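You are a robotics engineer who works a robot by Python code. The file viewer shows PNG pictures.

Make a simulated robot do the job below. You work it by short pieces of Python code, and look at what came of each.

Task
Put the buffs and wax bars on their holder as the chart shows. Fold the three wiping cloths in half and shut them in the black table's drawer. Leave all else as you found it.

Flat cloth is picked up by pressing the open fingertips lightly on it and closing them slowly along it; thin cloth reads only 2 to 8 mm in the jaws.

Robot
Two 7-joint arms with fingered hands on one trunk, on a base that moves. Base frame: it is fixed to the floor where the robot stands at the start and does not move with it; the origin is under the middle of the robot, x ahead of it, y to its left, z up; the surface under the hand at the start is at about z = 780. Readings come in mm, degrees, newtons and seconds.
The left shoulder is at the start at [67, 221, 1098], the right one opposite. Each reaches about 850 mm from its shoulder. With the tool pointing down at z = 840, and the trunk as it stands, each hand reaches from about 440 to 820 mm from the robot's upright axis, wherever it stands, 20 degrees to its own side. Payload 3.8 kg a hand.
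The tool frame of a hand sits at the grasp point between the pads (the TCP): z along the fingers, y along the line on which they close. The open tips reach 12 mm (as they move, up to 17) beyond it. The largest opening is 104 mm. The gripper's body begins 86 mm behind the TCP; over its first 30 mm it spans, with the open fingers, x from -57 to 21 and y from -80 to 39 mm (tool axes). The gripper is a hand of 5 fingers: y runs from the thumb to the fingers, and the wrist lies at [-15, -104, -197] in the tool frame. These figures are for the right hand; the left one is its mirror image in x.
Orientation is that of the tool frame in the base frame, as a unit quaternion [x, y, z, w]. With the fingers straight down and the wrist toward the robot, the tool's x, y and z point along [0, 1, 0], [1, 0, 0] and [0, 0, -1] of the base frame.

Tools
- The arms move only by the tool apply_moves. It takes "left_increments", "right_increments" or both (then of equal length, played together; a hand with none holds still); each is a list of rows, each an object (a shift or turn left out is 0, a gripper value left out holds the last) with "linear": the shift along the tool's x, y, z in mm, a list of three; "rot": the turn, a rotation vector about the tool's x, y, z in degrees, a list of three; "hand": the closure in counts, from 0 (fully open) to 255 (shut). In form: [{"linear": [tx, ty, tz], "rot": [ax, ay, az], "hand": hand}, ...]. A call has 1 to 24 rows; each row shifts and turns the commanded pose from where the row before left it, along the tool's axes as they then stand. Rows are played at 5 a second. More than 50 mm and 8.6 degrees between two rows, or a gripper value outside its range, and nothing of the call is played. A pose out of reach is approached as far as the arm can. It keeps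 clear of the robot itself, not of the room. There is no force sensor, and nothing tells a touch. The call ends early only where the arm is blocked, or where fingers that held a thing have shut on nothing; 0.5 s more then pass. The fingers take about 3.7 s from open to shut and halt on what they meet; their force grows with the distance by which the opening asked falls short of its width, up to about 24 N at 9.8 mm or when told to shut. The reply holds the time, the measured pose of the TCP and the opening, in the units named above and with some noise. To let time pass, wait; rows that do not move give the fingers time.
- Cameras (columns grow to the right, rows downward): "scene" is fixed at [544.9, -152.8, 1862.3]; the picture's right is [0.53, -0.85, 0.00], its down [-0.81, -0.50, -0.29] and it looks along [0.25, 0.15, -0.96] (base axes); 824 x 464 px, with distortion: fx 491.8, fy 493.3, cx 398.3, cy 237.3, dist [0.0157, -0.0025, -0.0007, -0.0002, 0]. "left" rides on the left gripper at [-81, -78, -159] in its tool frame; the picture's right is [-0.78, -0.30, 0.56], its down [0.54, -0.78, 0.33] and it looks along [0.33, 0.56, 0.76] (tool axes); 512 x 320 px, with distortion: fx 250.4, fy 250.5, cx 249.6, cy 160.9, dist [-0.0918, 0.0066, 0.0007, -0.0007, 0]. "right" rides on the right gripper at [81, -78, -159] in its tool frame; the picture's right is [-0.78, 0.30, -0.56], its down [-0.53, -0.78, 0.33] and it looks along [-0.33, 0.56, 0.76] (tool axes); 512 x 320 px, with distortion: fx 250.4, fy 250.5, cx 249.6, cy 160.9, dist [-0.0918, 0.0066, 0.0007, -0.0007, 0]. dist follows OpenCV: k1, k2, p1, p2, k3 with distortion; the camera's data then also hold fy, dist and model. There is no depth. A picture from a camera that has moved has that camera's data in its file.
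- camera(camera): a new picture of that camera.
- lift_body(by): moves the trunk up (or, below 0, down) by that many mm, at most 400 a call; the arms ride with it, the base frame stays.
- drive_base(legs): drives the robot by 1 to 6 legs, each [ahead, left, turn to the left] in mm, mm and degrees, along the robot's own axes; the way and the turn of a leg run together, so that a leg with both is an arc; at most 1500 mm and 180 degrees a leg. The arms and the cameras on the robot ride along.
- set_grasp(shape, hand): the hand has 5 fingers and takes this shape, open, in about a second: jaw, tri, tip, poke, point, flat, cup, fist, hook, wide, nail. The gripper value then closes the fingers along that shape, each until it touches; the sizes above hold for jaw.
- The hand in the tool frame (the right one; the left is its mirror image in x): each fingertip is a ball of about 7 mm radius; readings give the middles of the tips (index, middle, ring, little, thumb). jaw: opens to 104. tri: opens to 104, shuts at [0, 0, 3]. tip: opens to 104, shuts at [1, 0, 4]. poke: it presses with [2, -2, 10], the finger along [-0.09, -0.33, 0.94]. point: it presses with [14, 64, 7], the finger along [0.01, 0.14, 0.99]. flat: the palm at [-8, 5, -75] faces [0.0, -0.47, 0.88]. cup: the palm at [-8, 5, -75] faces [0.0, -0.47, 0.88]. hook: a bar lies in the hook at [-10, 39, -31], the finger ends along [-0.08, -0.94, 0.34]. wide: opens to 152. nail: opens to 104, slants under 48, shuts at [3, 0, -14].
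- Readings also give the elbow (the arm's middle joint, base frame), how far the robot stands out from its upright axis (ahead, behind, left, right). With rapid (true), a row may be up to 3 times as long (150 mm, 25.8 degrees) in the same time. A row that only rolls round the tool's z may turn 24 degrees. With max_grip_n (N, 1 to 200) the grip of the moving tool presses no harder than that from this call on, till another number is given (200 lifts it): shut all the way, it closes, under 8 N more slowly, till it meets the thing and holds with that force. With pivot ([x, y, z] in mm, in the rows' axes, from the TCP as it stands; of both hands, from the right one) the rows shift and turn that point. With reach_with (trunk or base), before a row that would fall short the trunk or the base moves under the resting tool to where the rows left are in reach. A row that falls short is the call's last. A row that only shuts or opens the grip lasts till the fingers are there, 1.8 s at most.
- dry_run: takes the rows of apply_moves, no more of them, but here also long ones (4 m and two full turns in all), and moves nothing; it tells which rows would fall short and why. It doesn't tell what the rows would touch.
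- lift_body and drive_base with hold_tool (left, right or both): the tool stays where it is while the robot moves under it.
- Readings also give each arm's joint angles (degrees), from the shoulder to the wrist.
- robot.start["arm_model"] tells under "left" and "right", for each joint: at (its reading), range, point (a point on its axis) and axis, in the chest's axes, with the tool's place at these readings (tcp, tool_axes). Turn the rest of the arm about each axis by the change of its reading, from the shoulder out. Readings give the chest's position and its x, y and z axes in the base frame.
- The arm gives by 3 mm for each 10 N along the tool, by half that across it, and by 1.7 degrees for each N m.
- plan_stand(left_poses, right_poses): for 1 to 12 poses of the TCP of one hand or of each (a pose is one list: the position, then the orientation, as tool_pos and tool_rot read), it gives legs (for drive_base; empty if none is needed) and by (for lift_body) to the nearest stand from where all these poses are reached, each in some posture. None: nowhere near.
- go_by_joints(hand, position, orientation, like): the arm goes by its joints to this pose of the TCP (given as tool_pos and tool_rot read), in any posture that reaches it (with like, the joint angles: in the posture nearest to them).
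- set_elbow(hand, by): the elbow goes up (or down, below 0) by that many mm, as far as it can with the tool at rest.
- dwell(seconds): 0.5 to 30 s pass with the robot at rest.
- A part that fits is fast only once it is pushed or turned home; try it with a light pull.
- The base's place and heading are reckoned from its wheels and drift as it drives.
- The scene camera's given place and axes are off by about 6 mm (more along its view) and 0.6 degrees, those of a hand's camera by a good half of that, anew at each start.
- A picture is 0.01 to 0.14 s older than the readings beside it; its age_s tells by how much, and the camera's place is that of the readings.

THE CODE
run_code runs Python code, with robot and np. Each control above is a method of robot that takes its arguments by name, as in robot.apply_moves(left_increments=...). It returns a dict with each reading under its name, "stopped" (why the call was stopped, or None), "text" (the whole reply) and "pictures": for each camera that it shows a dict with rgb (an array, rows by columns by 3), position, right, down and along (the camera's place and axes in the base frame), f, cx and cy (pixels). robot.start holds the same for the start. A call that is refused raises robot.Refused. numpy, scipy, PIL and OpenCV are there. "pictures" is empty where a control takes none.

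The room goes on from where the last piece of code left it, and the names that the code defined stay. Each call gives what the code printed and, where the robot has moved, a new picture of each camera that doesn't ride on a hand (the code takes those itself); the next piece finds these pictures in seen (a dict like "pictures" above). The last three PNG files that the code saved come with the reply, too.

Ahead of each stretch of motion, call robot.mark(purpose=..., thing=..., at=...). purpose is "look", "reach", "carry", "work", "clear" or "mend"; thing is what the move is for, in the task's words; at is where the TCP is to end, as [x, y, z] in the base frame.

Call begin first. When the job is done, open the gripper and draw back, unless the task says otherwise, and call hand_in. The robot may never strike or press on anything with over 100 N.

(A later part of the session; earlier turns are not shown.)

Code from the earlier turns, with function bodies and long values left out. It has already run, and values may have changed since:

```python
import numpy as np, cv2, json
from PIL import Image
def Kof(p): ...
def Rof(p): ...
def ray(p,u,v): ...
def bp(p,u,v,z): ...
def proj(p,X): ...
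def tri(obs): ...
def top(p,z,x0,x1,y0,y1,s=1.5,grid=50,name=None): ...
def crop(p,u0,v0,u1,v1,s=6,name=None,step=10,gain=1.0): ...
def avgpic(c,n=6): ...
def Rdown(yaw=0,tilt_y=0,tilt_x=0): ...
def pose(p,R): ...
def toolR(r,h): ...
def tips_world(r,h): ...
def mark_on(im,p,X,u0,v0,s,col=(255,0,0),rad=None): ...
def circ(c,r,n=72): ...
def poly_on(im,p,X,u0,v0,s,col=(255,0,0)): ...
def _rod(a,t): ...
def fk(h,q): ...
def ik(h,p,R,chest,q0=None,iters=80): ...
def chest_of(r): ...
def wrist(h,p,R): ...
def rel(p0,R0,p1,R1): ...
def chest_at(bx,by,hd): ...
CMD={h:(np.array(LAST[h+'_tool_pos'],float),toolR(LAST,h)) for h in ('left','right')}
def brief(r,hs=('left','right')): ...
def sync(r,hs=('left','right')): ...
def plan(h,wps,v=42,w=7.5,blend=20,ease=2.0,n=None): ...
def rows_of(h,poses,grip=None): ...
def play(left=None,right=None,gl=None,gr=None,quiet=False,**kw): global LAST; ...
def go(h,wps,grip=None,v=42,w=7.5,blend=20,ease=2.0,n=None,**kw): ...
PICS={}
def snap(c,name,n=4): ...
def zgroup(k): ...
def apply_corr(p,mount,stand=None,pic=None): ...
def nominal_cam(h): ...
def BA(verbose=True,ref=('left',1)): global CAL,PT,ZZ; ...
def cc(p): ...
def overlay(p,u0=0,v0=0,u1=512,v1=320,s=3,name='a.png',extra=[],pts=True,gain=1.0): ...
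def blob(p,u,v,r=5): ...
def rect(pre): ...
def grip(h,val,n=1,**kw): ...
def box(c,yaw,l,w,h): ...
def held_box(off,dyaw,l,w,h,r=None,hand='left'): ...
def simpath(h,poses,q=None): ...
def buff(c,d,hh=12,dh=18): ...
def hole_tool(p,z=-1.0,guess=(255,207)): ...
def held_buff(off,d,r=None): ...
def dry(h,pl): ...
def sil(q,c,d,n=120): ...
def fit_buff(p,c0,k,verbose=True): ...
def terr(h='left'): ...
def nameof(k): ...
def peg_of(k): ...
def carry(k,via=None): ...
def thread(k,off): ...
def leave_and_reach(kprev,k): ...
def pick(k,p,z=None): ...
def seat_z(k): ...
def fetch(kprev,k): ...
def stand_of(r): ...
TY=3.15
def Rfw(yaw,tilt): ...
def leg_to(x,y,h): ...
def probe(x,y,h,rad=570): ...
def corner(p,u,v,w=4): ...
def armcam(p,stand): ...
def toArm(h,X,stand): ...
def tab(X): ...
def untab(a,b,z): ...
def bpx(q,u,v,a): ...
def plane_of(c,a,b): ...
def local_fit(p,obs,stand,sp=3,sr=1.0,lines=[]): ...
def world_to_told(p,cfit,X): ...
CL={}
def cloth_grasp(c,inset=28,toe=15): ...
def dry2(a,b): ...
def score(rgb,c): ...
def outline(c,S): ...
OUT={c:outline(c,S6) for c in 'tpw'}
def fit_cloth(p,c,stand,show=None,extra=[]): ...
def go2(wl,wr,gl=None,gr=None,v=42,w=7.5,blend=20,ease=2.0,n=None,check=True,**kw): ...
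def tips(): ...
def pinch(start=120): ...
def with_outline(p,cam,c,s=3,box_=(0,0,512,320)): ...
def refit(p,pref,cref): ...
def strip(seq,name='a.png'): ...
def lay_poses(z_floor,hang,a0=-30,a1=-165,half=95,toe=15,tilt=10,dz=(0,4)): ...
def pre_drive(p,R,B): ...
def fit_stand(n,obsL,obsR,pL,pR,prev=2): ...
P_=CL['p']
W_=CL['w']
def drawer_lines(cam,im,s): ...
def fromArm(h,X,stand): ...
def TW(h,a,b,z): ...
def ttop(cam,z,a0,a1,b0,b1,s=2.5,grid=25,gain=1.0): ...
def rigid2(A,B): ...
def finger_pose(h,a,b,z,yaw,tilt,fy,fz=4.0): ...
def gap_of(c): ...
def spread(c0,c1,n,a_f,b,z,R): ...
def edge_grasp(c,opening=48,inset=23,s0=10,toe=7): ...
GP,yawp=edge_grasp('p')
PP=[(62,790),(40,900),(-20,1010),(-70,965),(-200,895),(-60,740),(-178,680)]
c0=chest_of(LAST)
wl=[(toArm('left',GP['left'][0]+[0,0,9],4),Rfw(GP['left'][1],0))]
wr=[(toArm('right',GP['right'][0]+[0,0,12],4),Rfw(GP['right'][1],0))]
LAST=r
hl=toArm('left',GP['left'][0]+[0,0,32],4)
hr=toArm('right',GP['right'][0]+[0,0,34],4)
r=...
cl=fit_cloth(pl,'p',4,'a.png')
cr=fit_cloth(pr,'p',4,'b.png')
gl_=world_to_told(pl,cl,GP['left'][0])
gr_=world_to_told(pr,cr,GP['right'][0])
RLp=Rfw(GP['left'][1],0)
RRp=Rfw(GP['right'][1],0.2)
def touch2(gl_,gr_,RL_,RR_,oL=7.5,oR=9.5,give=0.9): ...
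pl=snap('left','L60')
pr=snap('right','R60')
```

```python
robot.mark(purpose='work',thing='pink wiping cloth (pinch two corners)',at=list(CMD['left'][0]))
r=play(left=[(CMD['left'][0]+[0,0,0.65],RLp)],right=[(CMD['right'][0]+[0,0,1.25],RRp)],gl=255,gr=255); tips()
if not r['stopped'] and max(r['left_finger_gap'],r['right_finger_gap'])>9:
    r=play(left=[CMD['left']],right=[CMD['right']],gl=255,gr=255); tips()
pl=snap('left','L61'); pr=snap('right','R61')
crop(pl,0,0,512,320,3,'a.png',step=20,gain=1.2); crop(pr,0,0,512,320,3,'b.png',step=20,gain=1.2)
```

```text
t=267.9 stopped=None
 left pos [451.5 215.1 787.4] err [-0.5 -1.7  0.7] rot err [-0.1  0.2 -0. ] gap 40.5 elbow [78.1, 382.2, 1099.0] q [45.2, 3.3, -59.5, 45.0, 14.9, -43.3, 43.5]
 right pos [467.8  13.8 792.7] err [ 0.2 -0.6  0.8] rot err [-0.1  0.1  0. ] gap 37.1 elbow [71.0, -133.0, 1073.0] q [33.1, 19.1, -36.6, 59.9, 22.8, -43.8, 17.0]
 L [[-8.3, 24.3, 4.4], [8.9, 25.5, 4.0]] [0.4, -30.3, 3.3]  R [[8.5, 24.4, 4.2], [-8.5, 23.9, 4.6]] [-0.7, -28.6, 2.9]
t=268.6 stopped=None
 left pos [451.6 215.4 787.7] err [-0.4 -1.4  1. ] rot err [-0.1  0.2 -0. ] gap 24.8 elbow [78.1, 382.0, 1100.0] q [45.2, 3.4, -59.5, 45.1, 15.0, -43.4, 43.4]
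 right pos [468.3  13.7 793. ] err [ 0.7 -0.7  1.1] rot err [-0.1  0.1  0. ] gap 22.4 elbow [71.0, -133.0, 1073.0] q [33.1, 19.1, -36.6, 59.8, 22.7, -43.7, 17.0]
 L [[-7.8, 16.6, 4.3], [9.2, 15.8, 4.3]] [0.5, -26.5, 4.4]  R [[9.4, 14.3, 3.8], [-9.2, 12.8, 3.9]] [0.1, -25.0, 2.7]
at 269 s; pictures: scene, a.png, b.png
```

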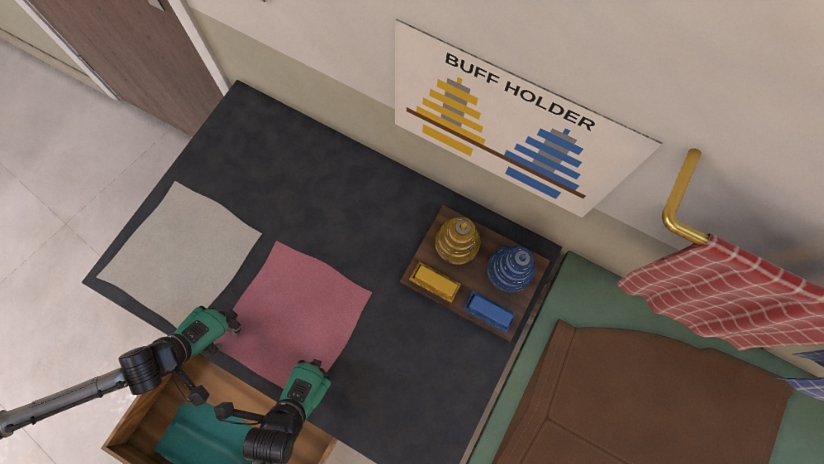

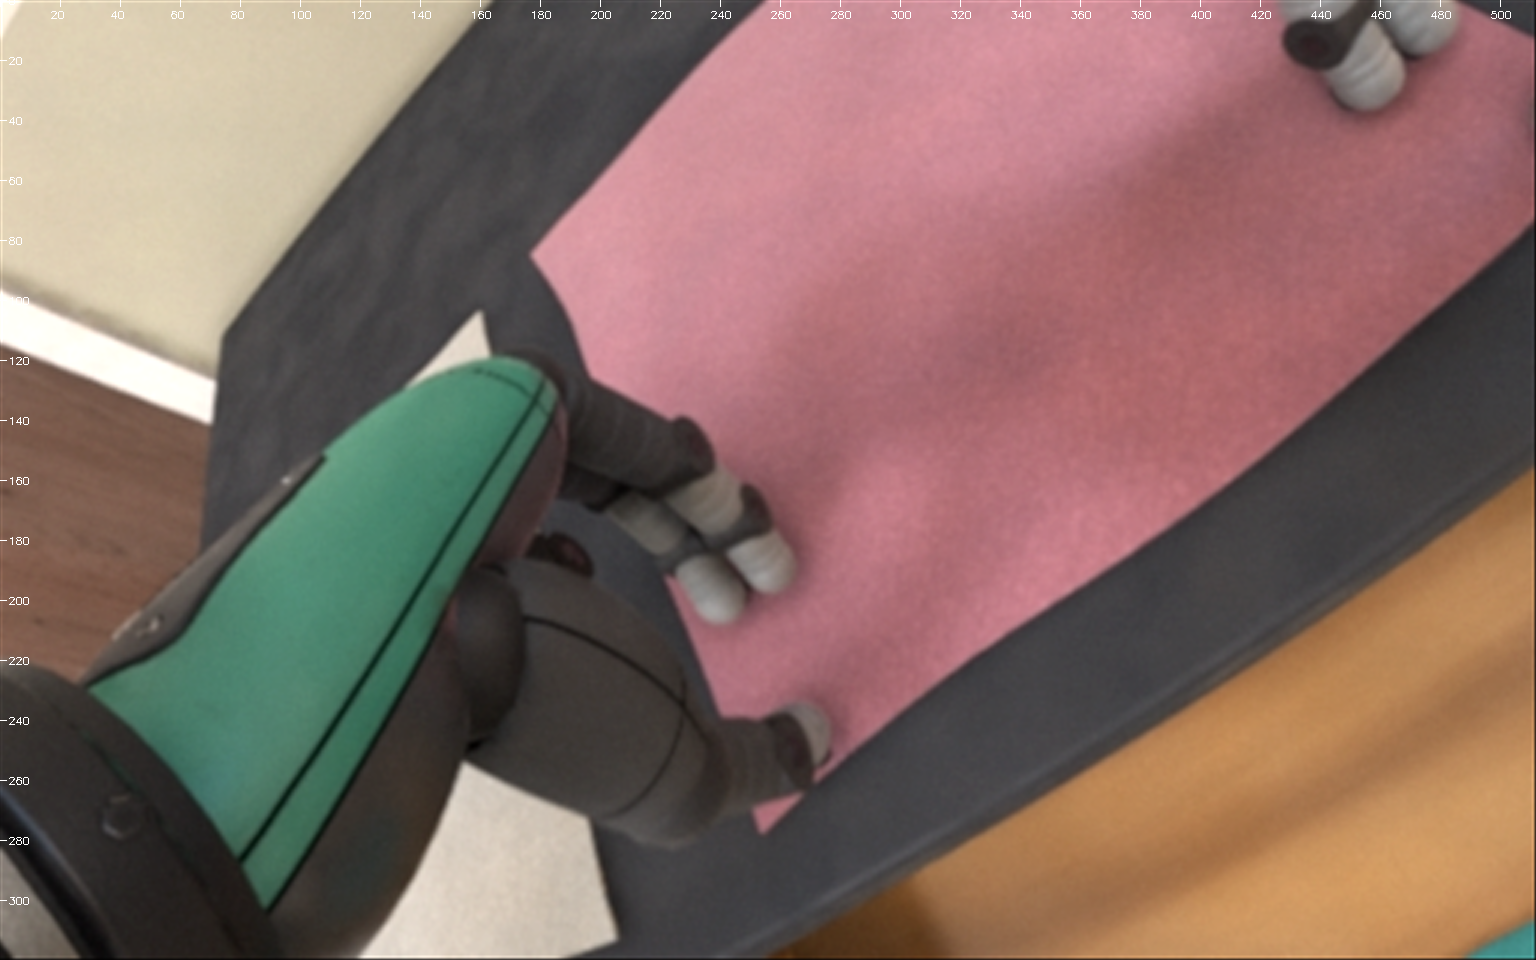

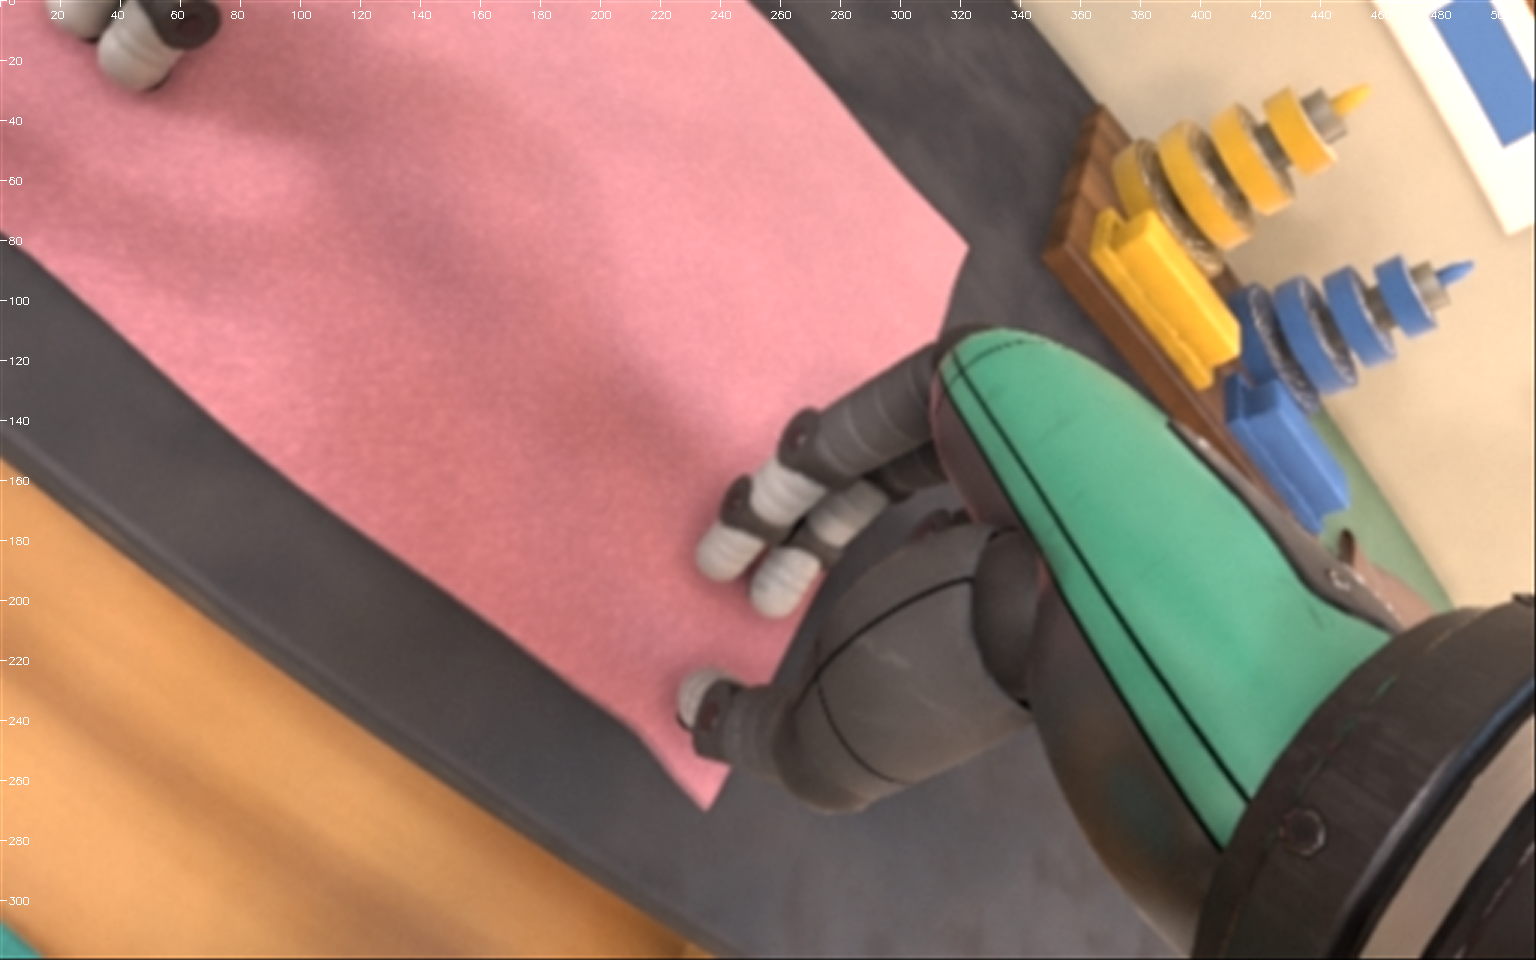

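```python
r=robot.camera(camera='left'); print(r['text'][:700])
pl=snap('left','L62'); pr=snap('right','R62')
crop(pl,0,0,512,320,3,'a.png',step=20,gain=1.2); crop(pr,0,0,512,320,3,'b.png',step=20,gain=1.2)
```

```text
taken
at 270 s; pictures: a.png, b.png
```

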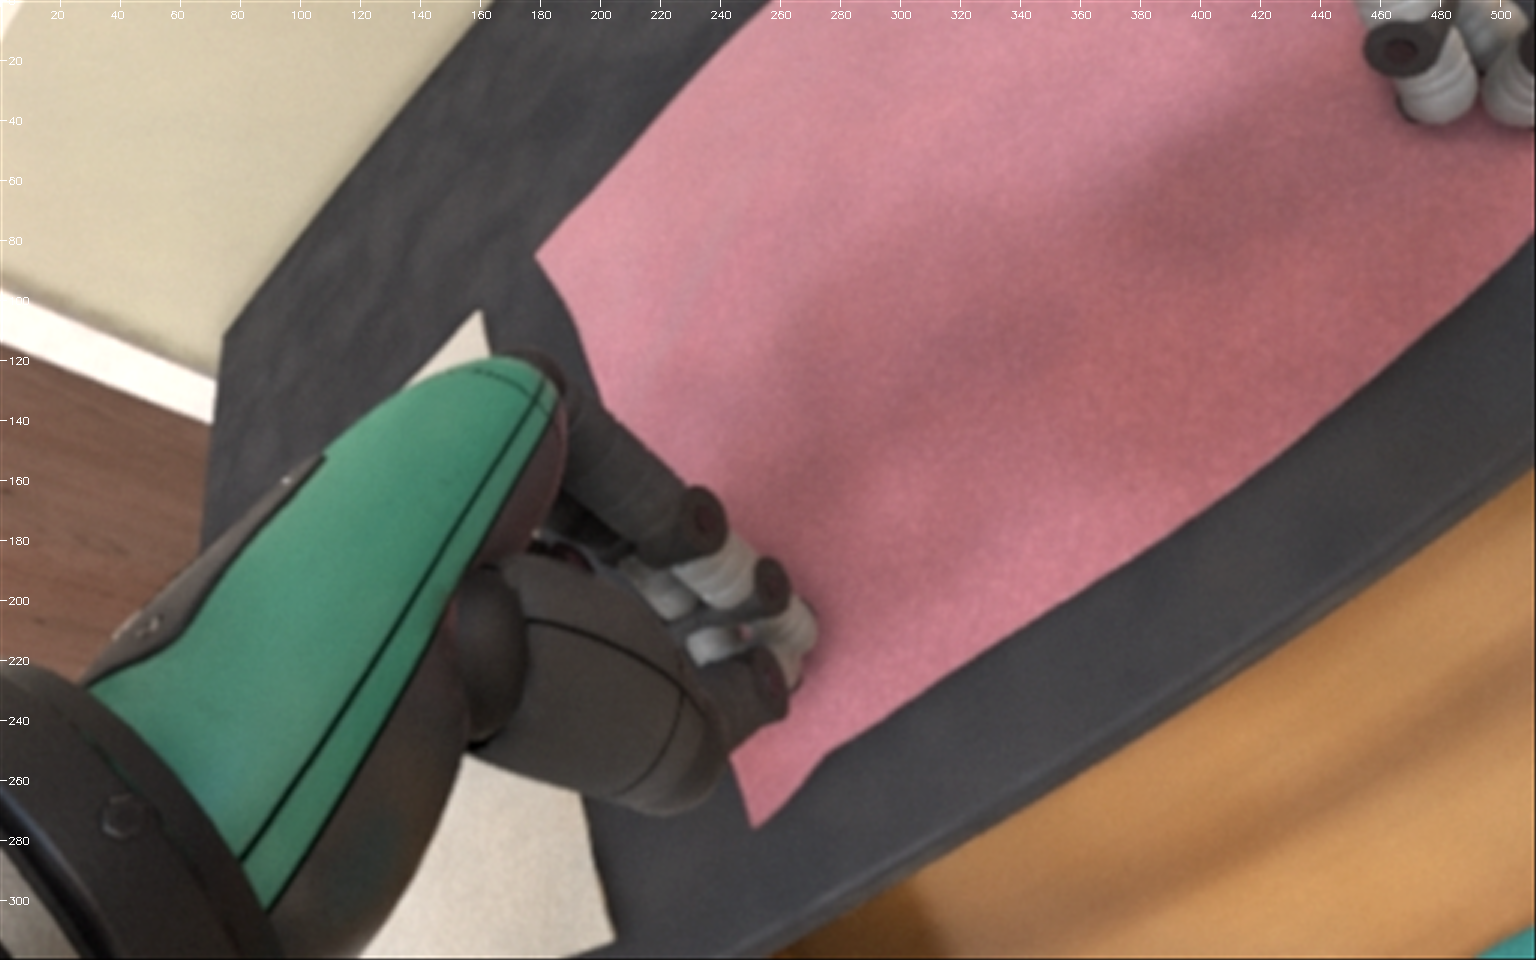

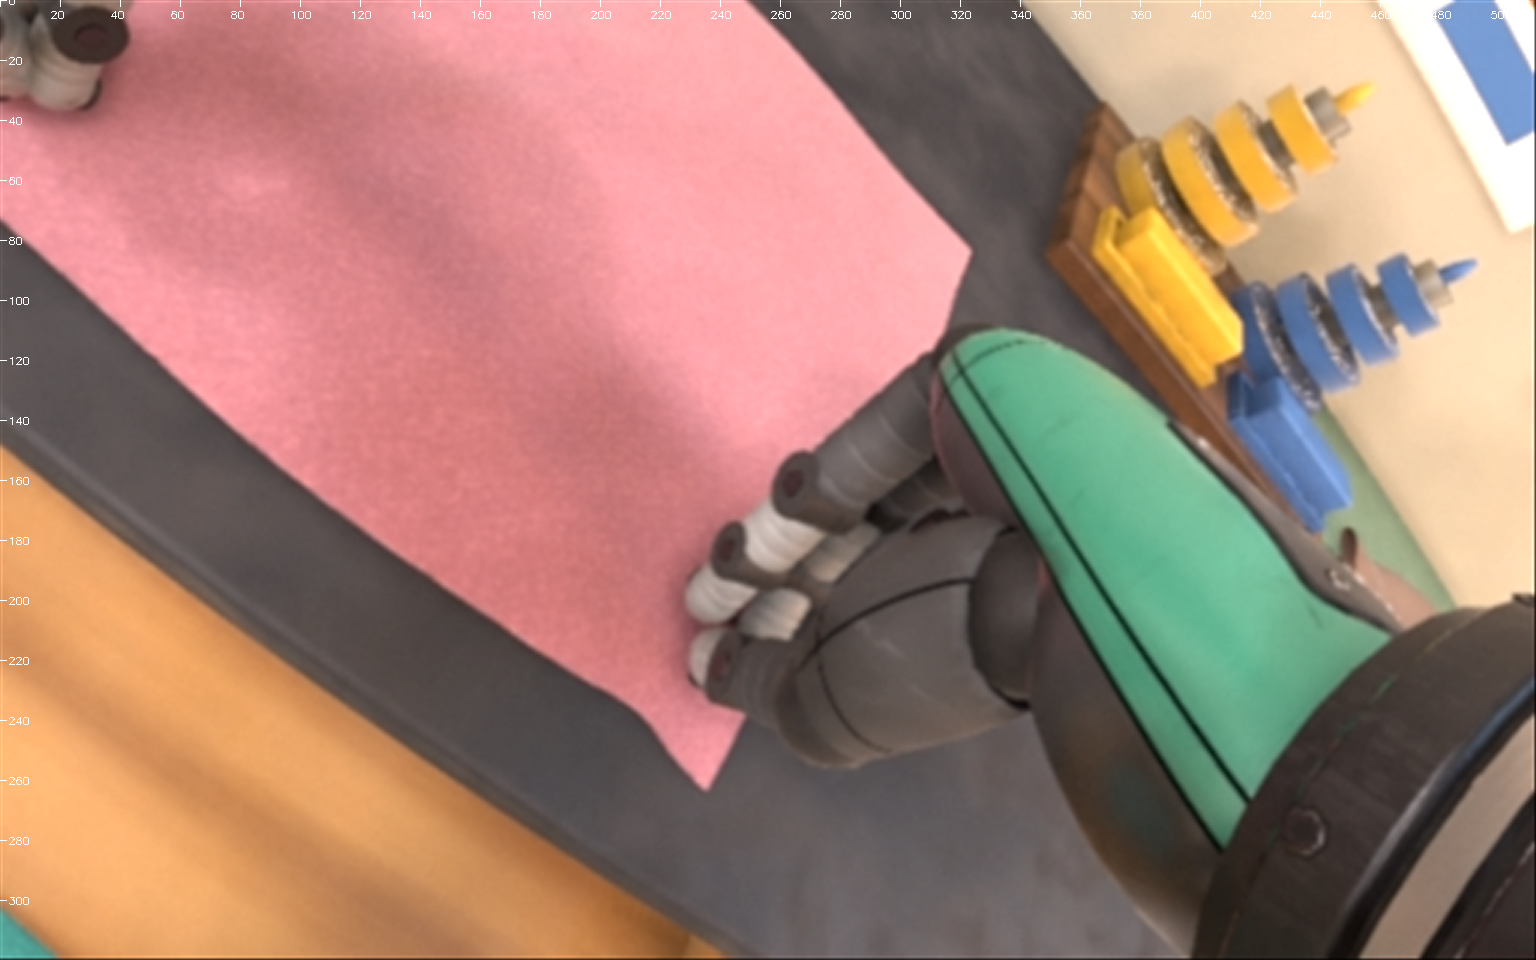

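```python
def mid_grasp(c,inset=25,toe=7):
    X=OUT[c][0]; P4=CL[c]; mL=(P4['FL']+P4['NL'])/2; mR=(P4['FR']+P4['NR'])/2; v=(mL-mR)/np.linalg.norm(mL-mR); f=np.array([v[1],-v[0],0]); yaw=float(np.degrees(np.arctan2(-v[0],v[1])))
    o=(mL+mR)/2; U=(X-o)@f; V=(X-o)@v; out={}
    for h,sg in (('left',1),('right',-1)):
        side=V[(abs(U)<60)&(V*sg>100)].mean(); vb=side-sg*inset
        near=U[(abs(V-vb)<12)&(U<-100)].mean(); far=U[(abs(V-vb)<12)&(U>100)].mean(); print(h,'side',round(side,1),'near',round(near,1),'far',round(far,1))
        out[h]=(o+f*(near+far)/2+v*vb,yaw-sg*toe)
    return out,yaw
MP,yawp=mid_grasp('p'); print(MP)
robot.mark(purpose='mend',thing='pink wiping cloth',at=list(MP['left'][0]+[0,0,8]))
def run2(wl,wr,gl=None,gr=None,**kw):
    r=go2(wl,wr,gl=gl,gr=gr,**kw)
    if r and r['stopped'] and 'left the tool' in r['stopped']:
        g=lambda x: x[-1] if isinstance(x,list) else x
        kw.pop('n',None); r=go2(wl[-1:],wr[-1:],gl=g(gl),gr=g(gr),**kw)
    return r
r=run2([(CMD['left'][0]+[12,0,30],RLp)],[(CMD['right'][0]+[12,0,30],RRp)],gl=[None,None,0,0,0],gr=[None,None,0,0,0],v=10,n=5,quiet=True)
r=robot.lift_body(by=-150,hold_tool='both'); LAST=r; print(r['stopped'],r['chest position']); brief(r); sync(r)
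RLp=Rfw(MP['left'][1],-0.3); RRp=Rfw(MP['right'][1],-0.1)
hl=MP['left'][0]+[1,0,30]; hr=MP['right'][0]+[2,-1.5,33]
r=go2([(hl,RLp)],[(hr,RRp)],v=25); tips()
pl=snap('left','L63'); pr=snap('right','R63')
cl=fit_cloth(pl,'p',4,'a.png'); cr=fit_cloth(pr,'p',4,'b.png')
for h,p,c in (('left',pl,cl),('right',pr,cr)): print(h,world_to_told(p,c,MP[h][0]),MP[h][0])
```

```text
left side 121.5 near -131.7 far 136.7
right side -130.3 near -134.2 far 135.5
{'left': (array([545.8, 220.1, 780.7]), -2.520014161618926), 'right': (array([559.7,  18.8, 780.7]), 11.479985838381074)}
None [-124.4, 153.2, 1150.2]
t=274.6 stopped=None
 left pos [464.5 215.1 817.2] err [ 0.5 -1.7  0.5] rot err [-0.2  0.  -0. ] gap 97.4 elbow [116.0, 450.2, 961.9] q [55.4, 15.8, -53.3, 84.1, 20.9, -75.2, 43.2]
 right pos [480.5  13.8 822.6] err [ 0.9 -0.6  0.7] rot err [-0.2  0.2  0. ] gap 95.9 elbow [104.8, -183.1, 940.1] q [41.4, 29.5, -30.3, 93.6, 27.8, -73.6, 22.0]
t=276.3 stopped=None
 left pos [546.8 221.2 809.6] err [ 0.   1.1 -1.1] rot err [ 0.4 -0.1  0.1] gap 97.4 elbow [154.1, 394.9, 1002.0] q [65.6, 4.4, -51.6, 54.2, 23.8, -63.3, 33.3]
 right pos [561.5  16.9 812.7] err [-0.2 -0.4 -1. ] rot err [-0.2 -0.   0.1] gap 95.9 elbow [156.0, -134.0, 969.9] q [54.5, 20.2, -32.2, 67.3, 28.6, -65.2, 13.1]
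 L [[-9.1, 57.8, 3.3], [8.1, 59.2, 3.7]] [-0.7, -58.9, 0.3]  R [[7.6, 56.5, 3.8], [-9.1, 59.2, 3.7]] [-0.2, -59.9, 1.1]
 fit left [ 2.   1.1  0.   0.1 -0.2  0.1] n 47 med 0.08
 fit right [ 1.8  2.   1.4 -0.1 -0.3  0.2] n 49 med 0.11
left [545.1 216.7 778.5] [545.8 220.1 780.7]
right [559.9  16.2 780.6] [559.7  18.8 780.7]
at 277 s; pictures: scene, a.png, b.png
```

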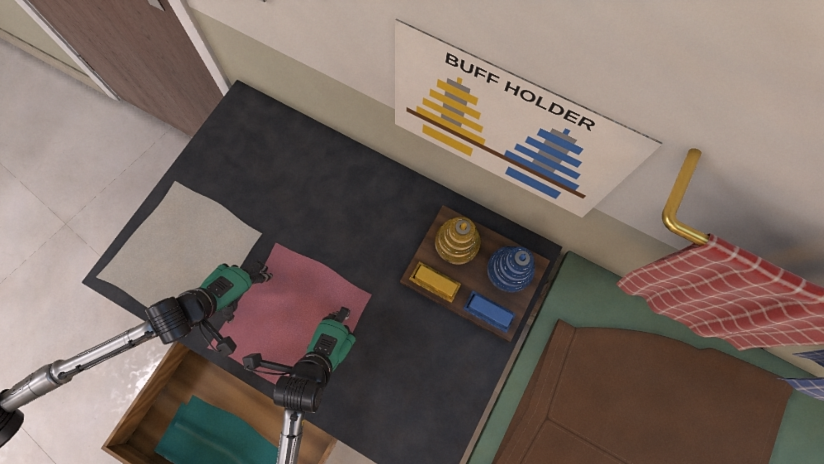

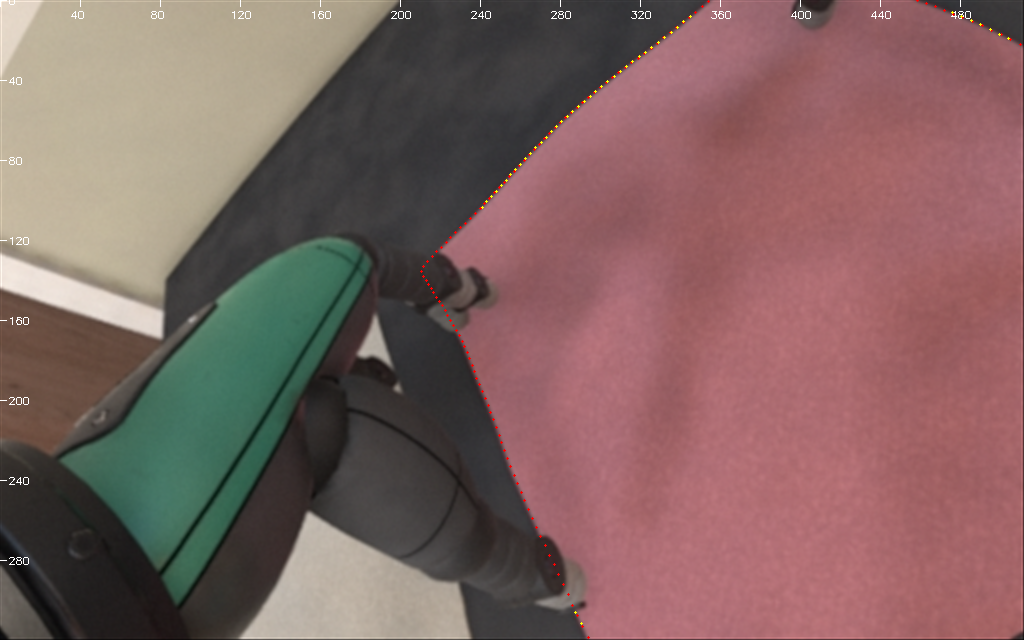

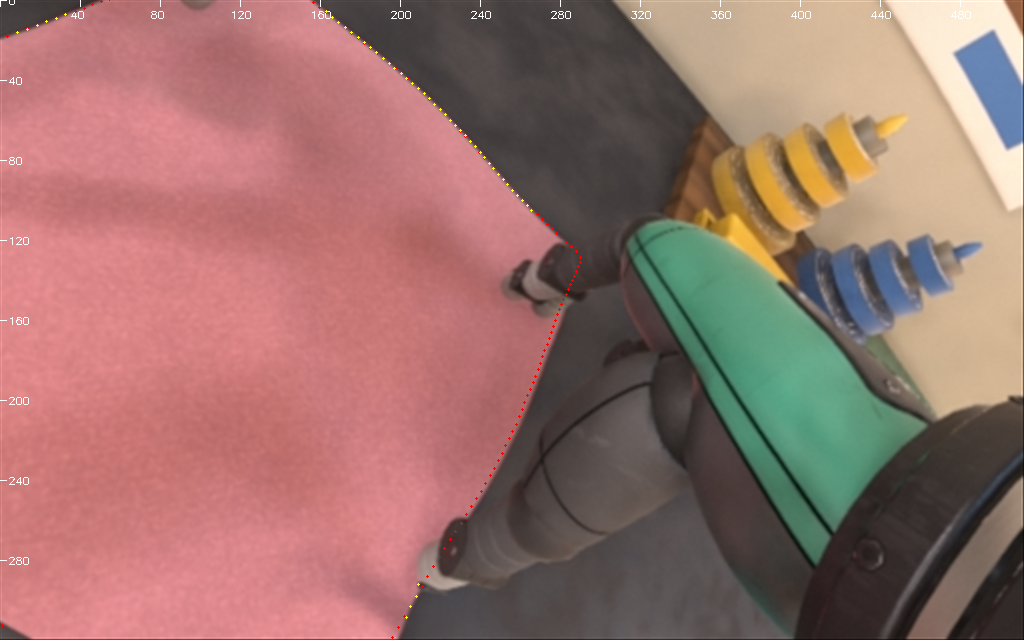

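```python
gl_=np.r_[world_to_told(pl,cl,MP['left'][0])[:2],779.8]; gr_=np.r_[world_to_told(pr,cr,MP['right'][0])[:2],782.3]
gl_[1]+=1.5
b0=touch2(gl_,gr_,RLp,RRp,give=2.0)
pl=snap('left','L64'); pr=snap('right','R64')
crop(pl,0,0,512,320,3,'a.png',step=20,gain=1.2); crop(pr,0,0,512,320,3,'b.png',step=20,gain=1.2)
```

```text
base [-1.1 -1. ]
t=280.9 stopped=None
 left pos [545.  218.9 786.1] err [-0.1  0.7  0.8] rot err [ 0.2 -0.2  0.1] gap 97.4 elbow [149.9, 390.0, 995.1] q [64.1, 3.5, -52.0, 51.7, 22.7, -59.9, 33.6]
 right pos [559.6  16.1 791. ] err [-0.3 -0.1  1.2] rot err [-0.  -0.5  0.1] gap 95.9 elbow [151.1, -132.9, 963.0] q [52.8, 19.9, -32.4, 65.9, 27.8, -61.9, 13.0]
 L [[-9.1, 57.8, 3.3], [8.1, 59.2, 3.7]] [-0.7, -58.9, 0.3]  R [[9.1, 56.9, 3.0], [-9.3, 58.5, 2.9]] [-0.2, -59.9, 1.1]
give 1.9 2.2
at 281 s; pictures: scene, a.png, b.png
```

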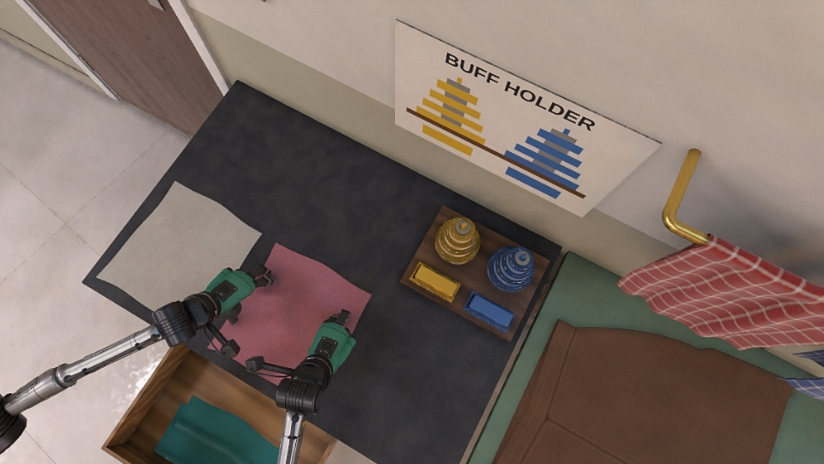

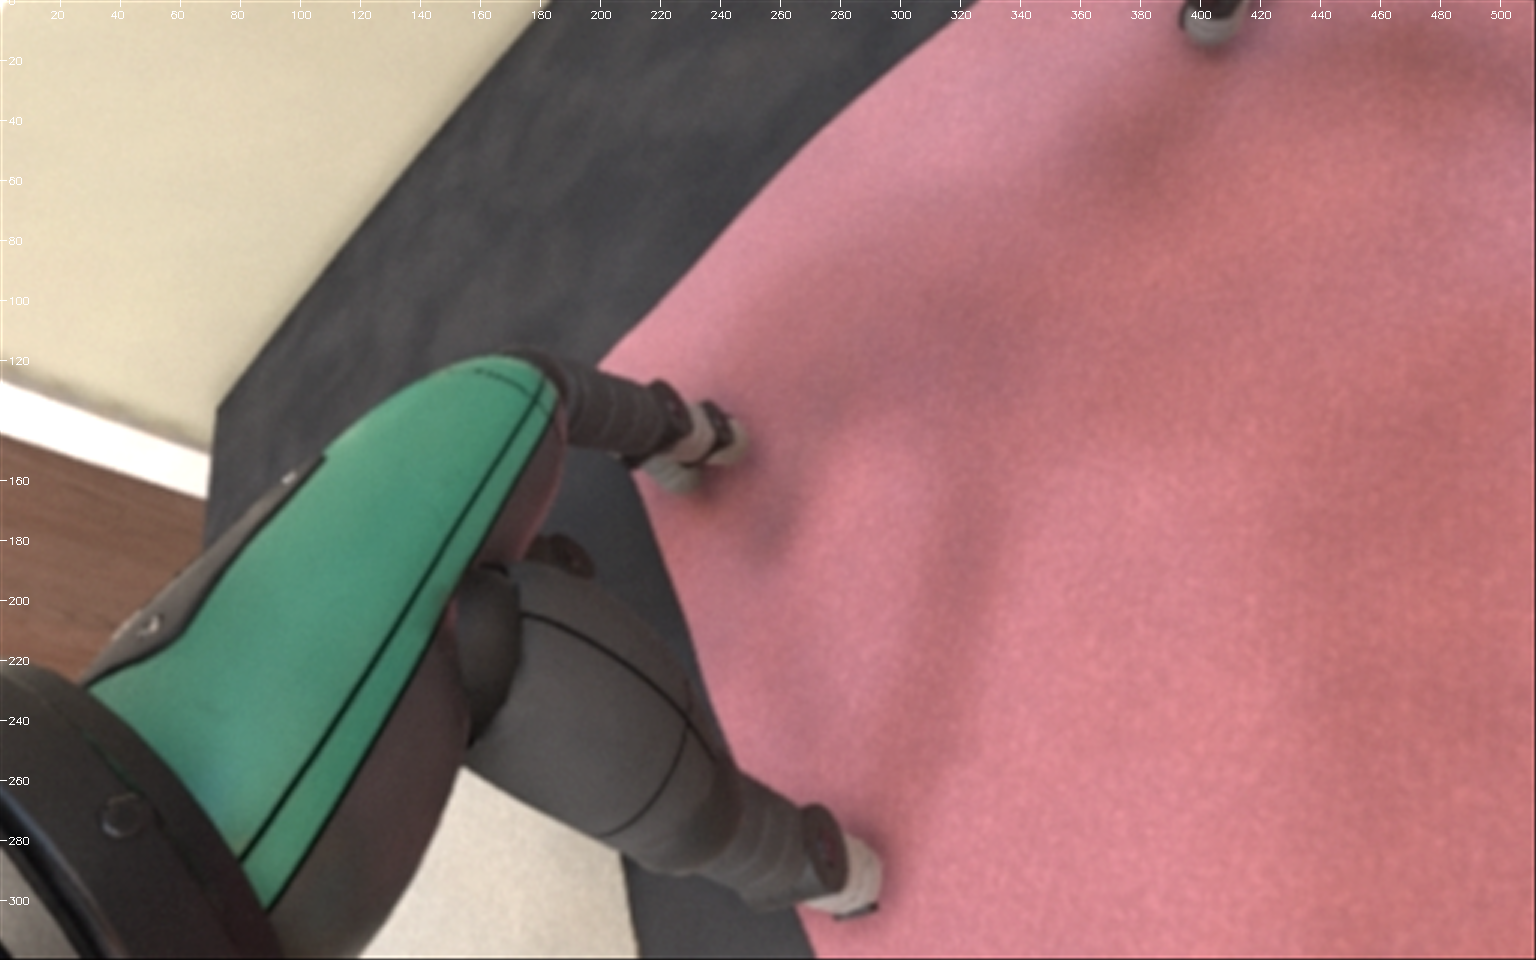

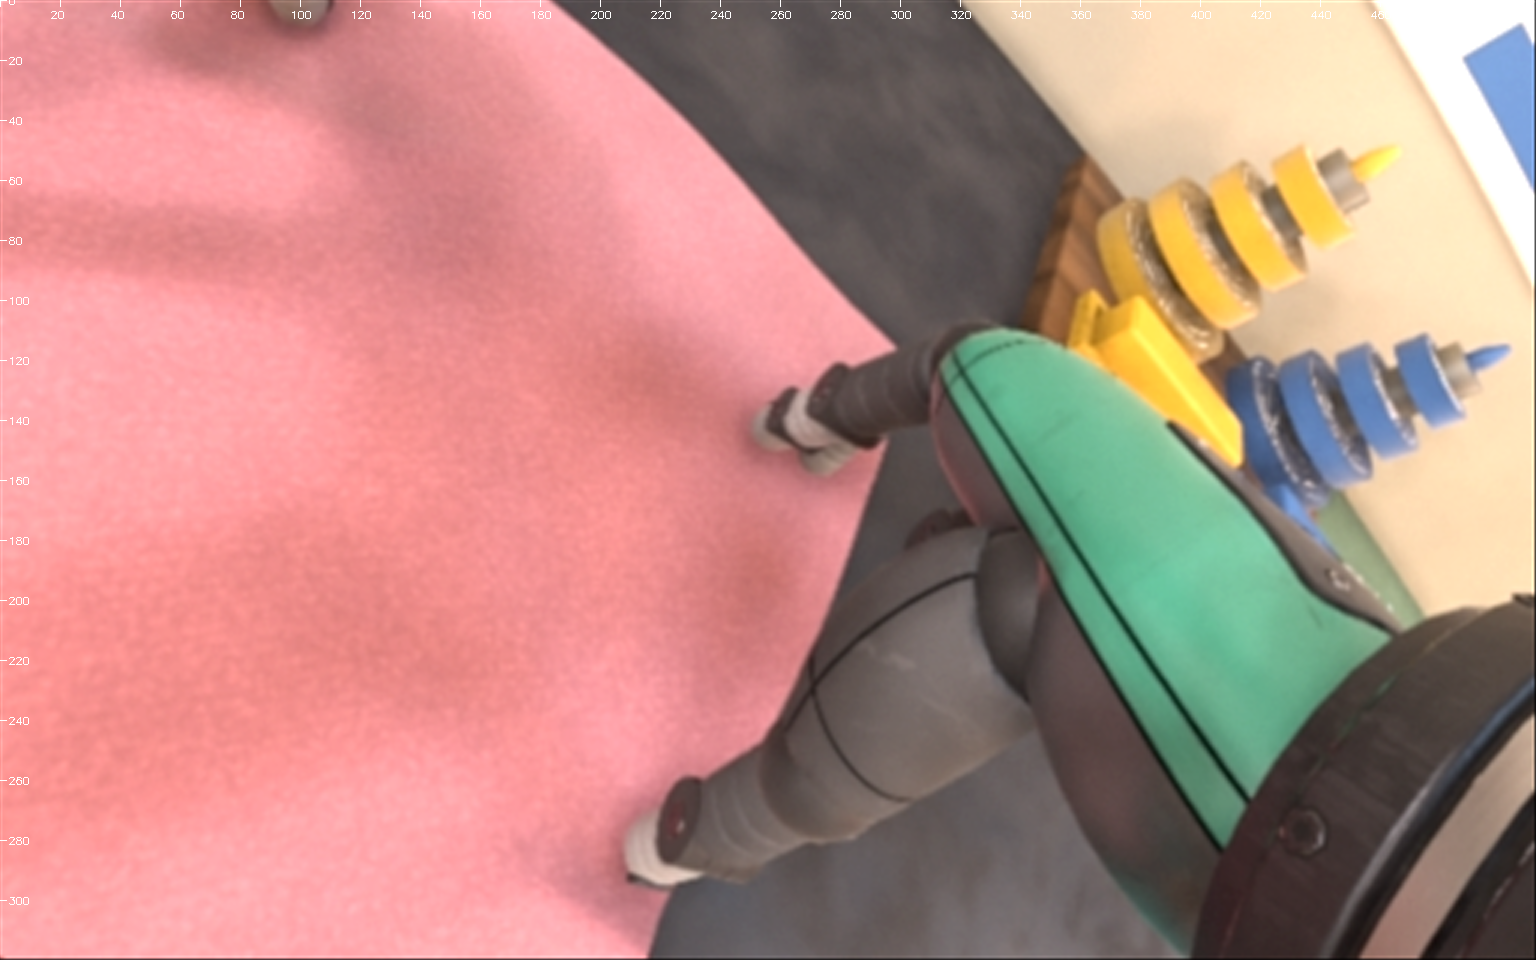

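```python
robot.mark(purpose='work',thing='pink wiping cloth (raise and pinch the midline)',at=list(CMD['left'][0]))
r=play(left=[CMD['left']],right=[CMD['right']],gl=125,gr=125); tips()
pl=snap('left','L65'); pr=snap('right','R65'); ps=snap('scene','S65')
crop(pl,0,0,512,320,3,'a.png',step=20,gain=1.2); crop(pr,0,0,512,320,3,'b.png',step=20,gain=1.2)
top(cc(ps),781,380,730,-60,300,3,25,'t.png')
```

```text
STOPPED clock: 283.4
left_tool_pos: [545.9, 217.5, 786.6]
left_tool_rot: [0.723, 0.691, 0.0, -0.001]
left_finger_gap: 57.4
left_shape: tri
left_fingertips: [[-8.9, 39.1, 4.9], [8.5, 31.7, 3.8], [25.3, -7.6, -55.4], [36.0, -8.2, -61.6], [-0.2, -37.6, 2.5]]
left_joint angles: [64.2, 3.4, -51.9, 51.6, 22.8, -60.0, 33.6]
left_elbow: [151.0, 389.9, 996.0]
right_tool_pos: [560.7, 16.2, 791.8]
right_tool_rot: [0.631, 0.776, 0.001, 0.003]
right_finger_gap: 30.7
right_shape: tri
right_fingertips: [[6.5, 15.7, 1.7], [-8.3, 19.7, 1.3], [-25.3, -7.4, -59.1], [-36.6, -8.3, -65.7], [2.2, -5.8, -3.3]]
right_joint angles: [53.0, 19.9, -32.4, 65.8, 28.0, -62.1, 12.8]
right_elbow: [151.9, -132.0, 962.9]
left joints allow a turn about the tool's z of: [50.0, -40.0]
right joints allow a turn about the tool's z of: [80.0, -50.0]
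trunk travel left (down, up): [-223.0, 233.0]
robot x, y, heading: [-138.8, 149.4, 4.3]
stands out: [750.0, 370.0, 330.0, 380.0]
chest position: [-124.4, 153.3, 1150.0]
chest axes: [[0.9869, 0.0739, -0.1435], [-0.0746, 0.9972, 0.0001], [0.1431, 0.0106, 0.9897]]
stopped in row 1 (left hand): the held thing left the tool; the commanded pose is now the measured one
t=283.4 stopped=stopped in row 1 (left hand): the held thing left the tool; the commanded pose is now the measured one
 left pos [545.9 217.5 786.6] err [ 0.8 -0.7  1.3] rot err [ 0.1 -0.2 -0.1] gap 57.4 elbow [151.0, 389.9, 996.0] q [64.2, 3.4, -51.9, 51.6, 22.8, -60.0, 33.6]
 right pos [560.7  16.2 791.8] err [ 0.8 -0.   2. ] rot err [-0.1 -0.4  0.3] gap 30.7 elbow [151.9, -132.0, 962.9] q [53.0, 19.9, -32.4, 65.8, 28.0, -62.1, 12.8]
 L [[-8.9, 39.1, 4.9], [8.5, 31.7, 3.8]] [-0.2, -37.6, 2.5]  R [[6.5, 15.7, 1.7], [-8.3, 19.7, 1.3]] [2.2, -5.8, -3.3]
at 284 s; pictures: scene, a.png, b.png, t.png
```

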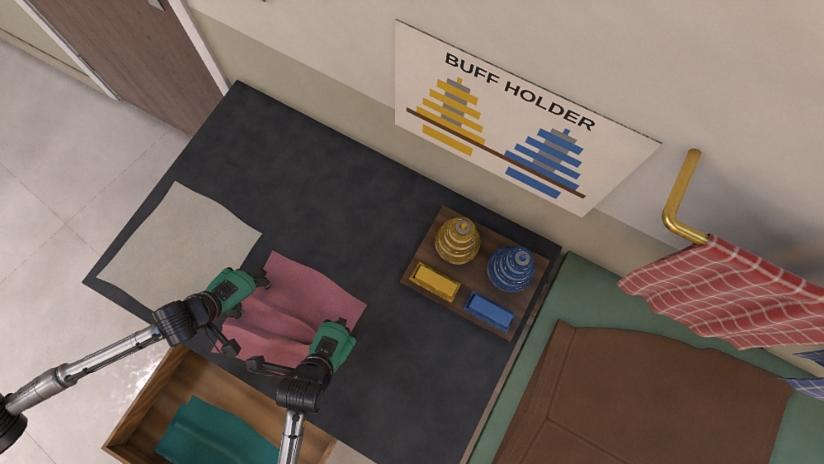

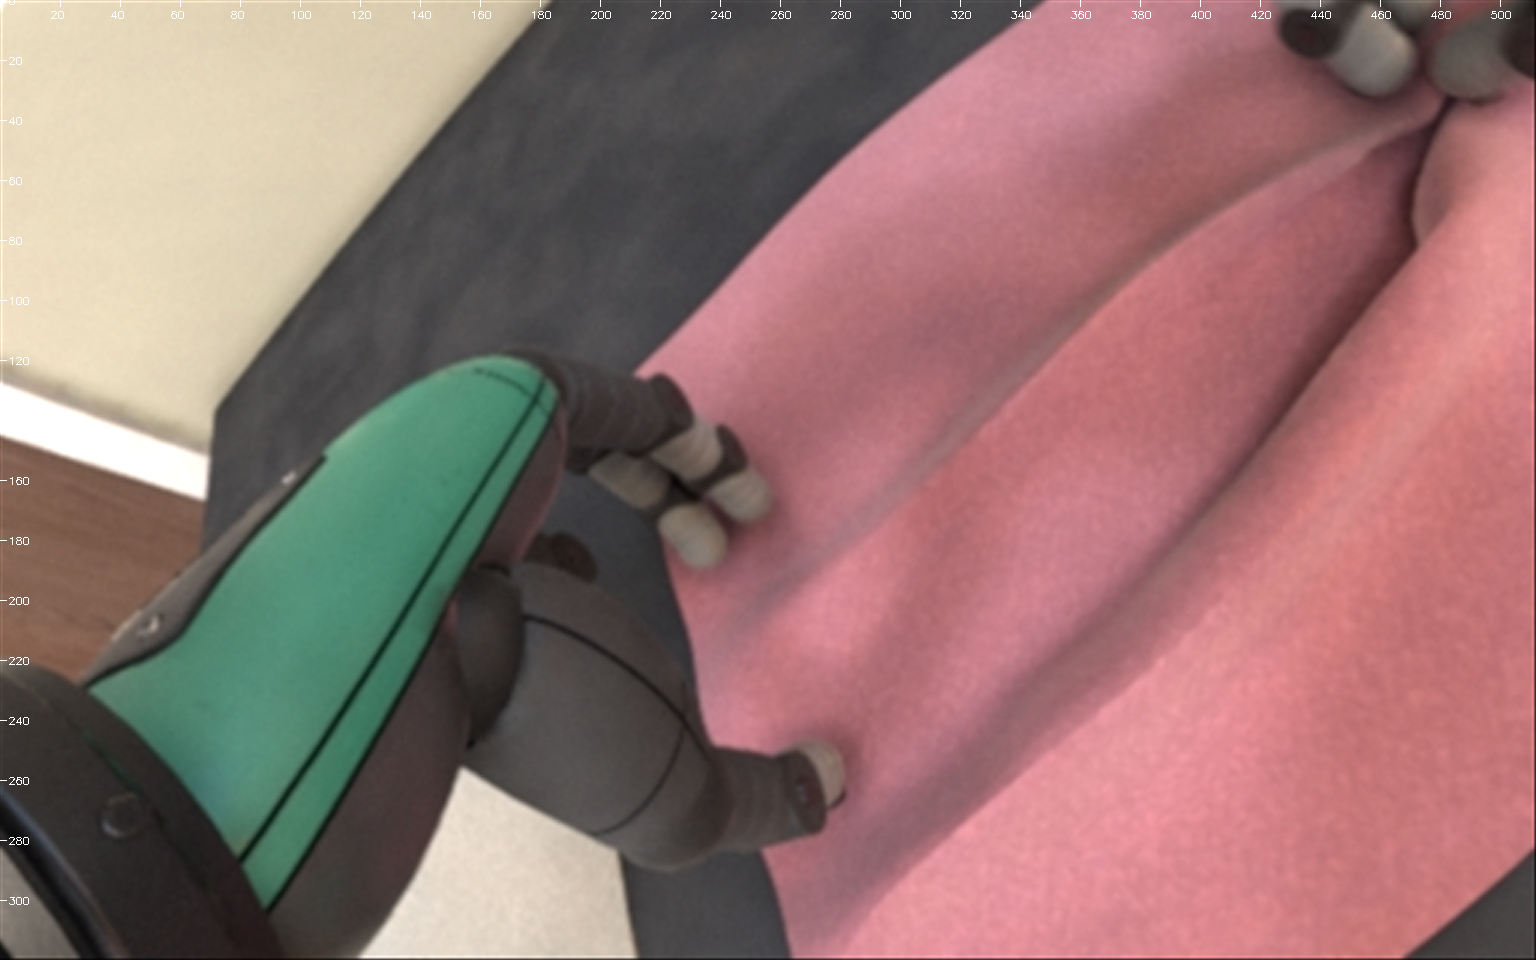

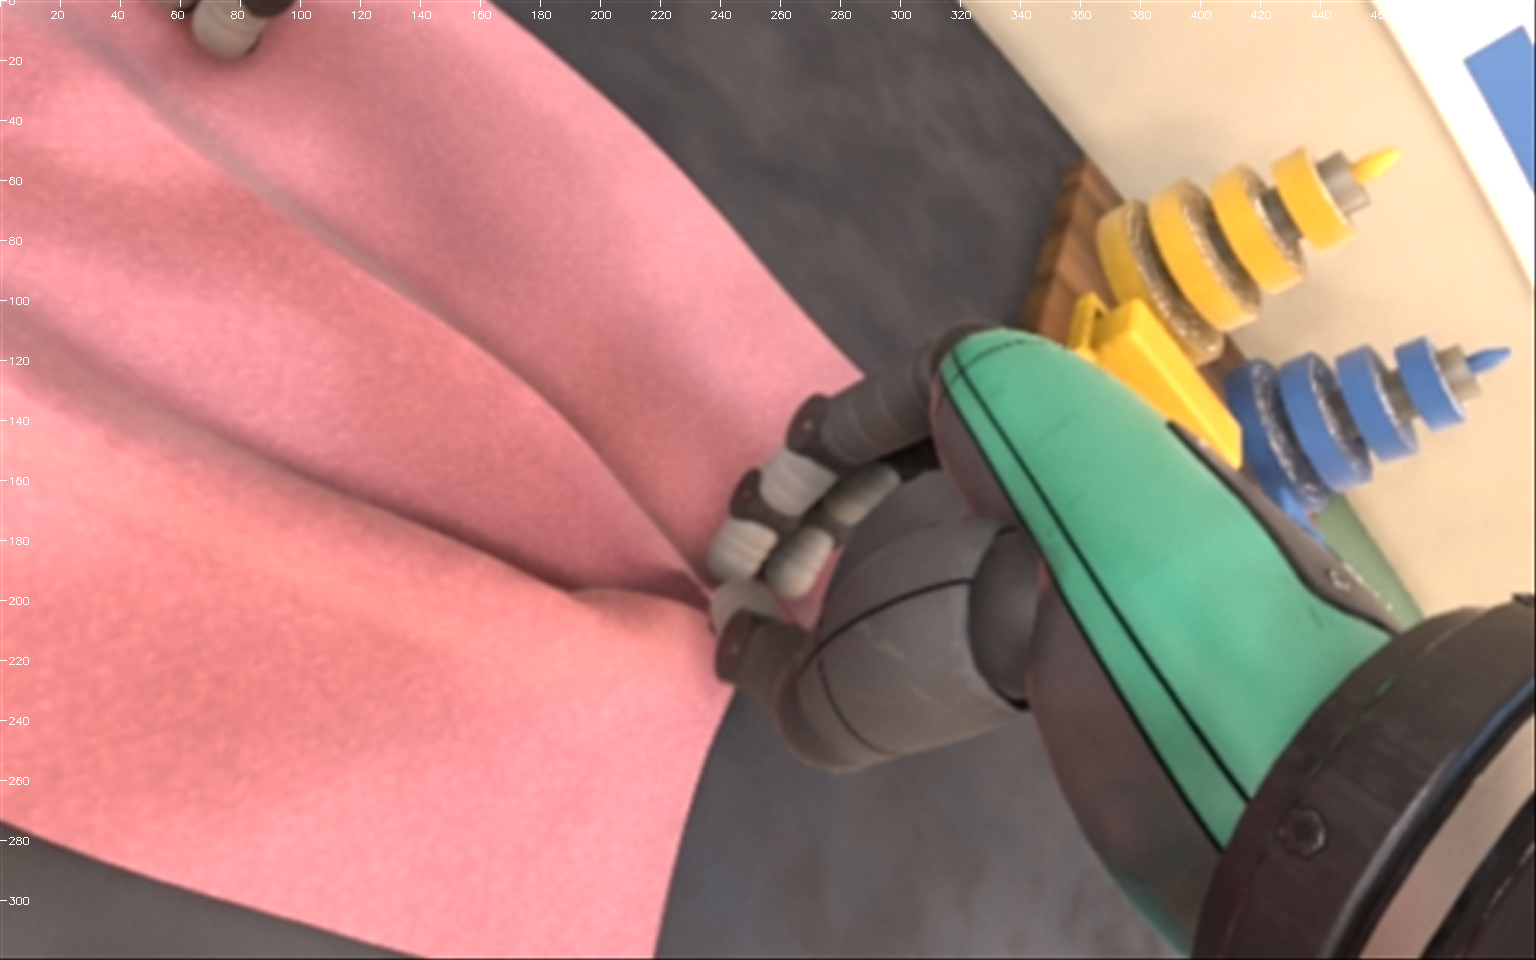

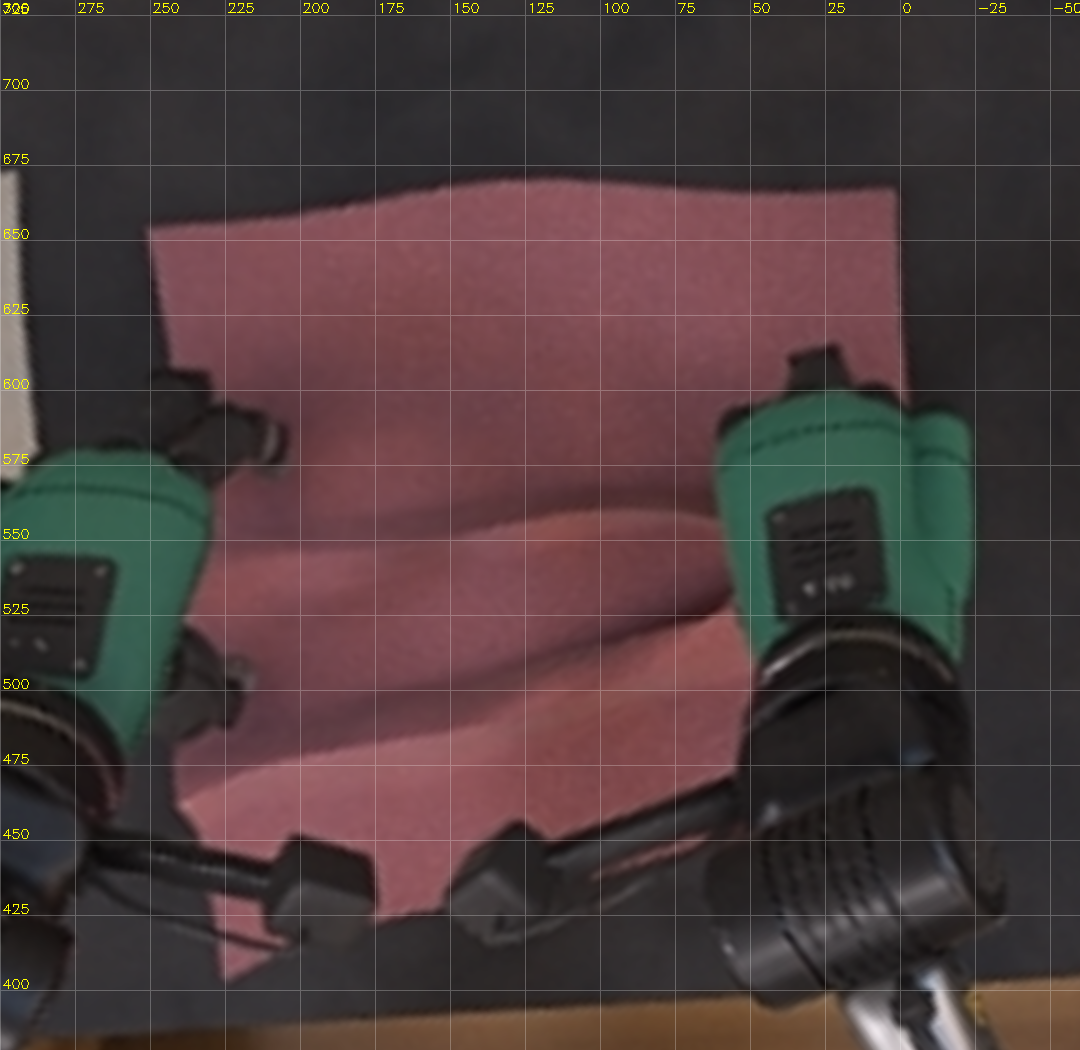

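```python
pl=snap('left','L66'); pr=snap('right','R66')
crop(pr,170,140,310,260,9,'b.png',step=10,gain=1.1); crop(pl,400,0,512,100,9,'a.png',step=10,gain=1.3)
cL=refit(pl,PICS['L63'],cl); cR=refit(pr,PICS['R63'],cr)
Image.fromarray(np.hstack([top(cL,781,400,700,-40,290,2.3,25),top(cR,781,400,700,-40,290,2.3,25)])).save('t.png')
```

```text
at 285 s; pictures: b.png, a.png, t.png
```

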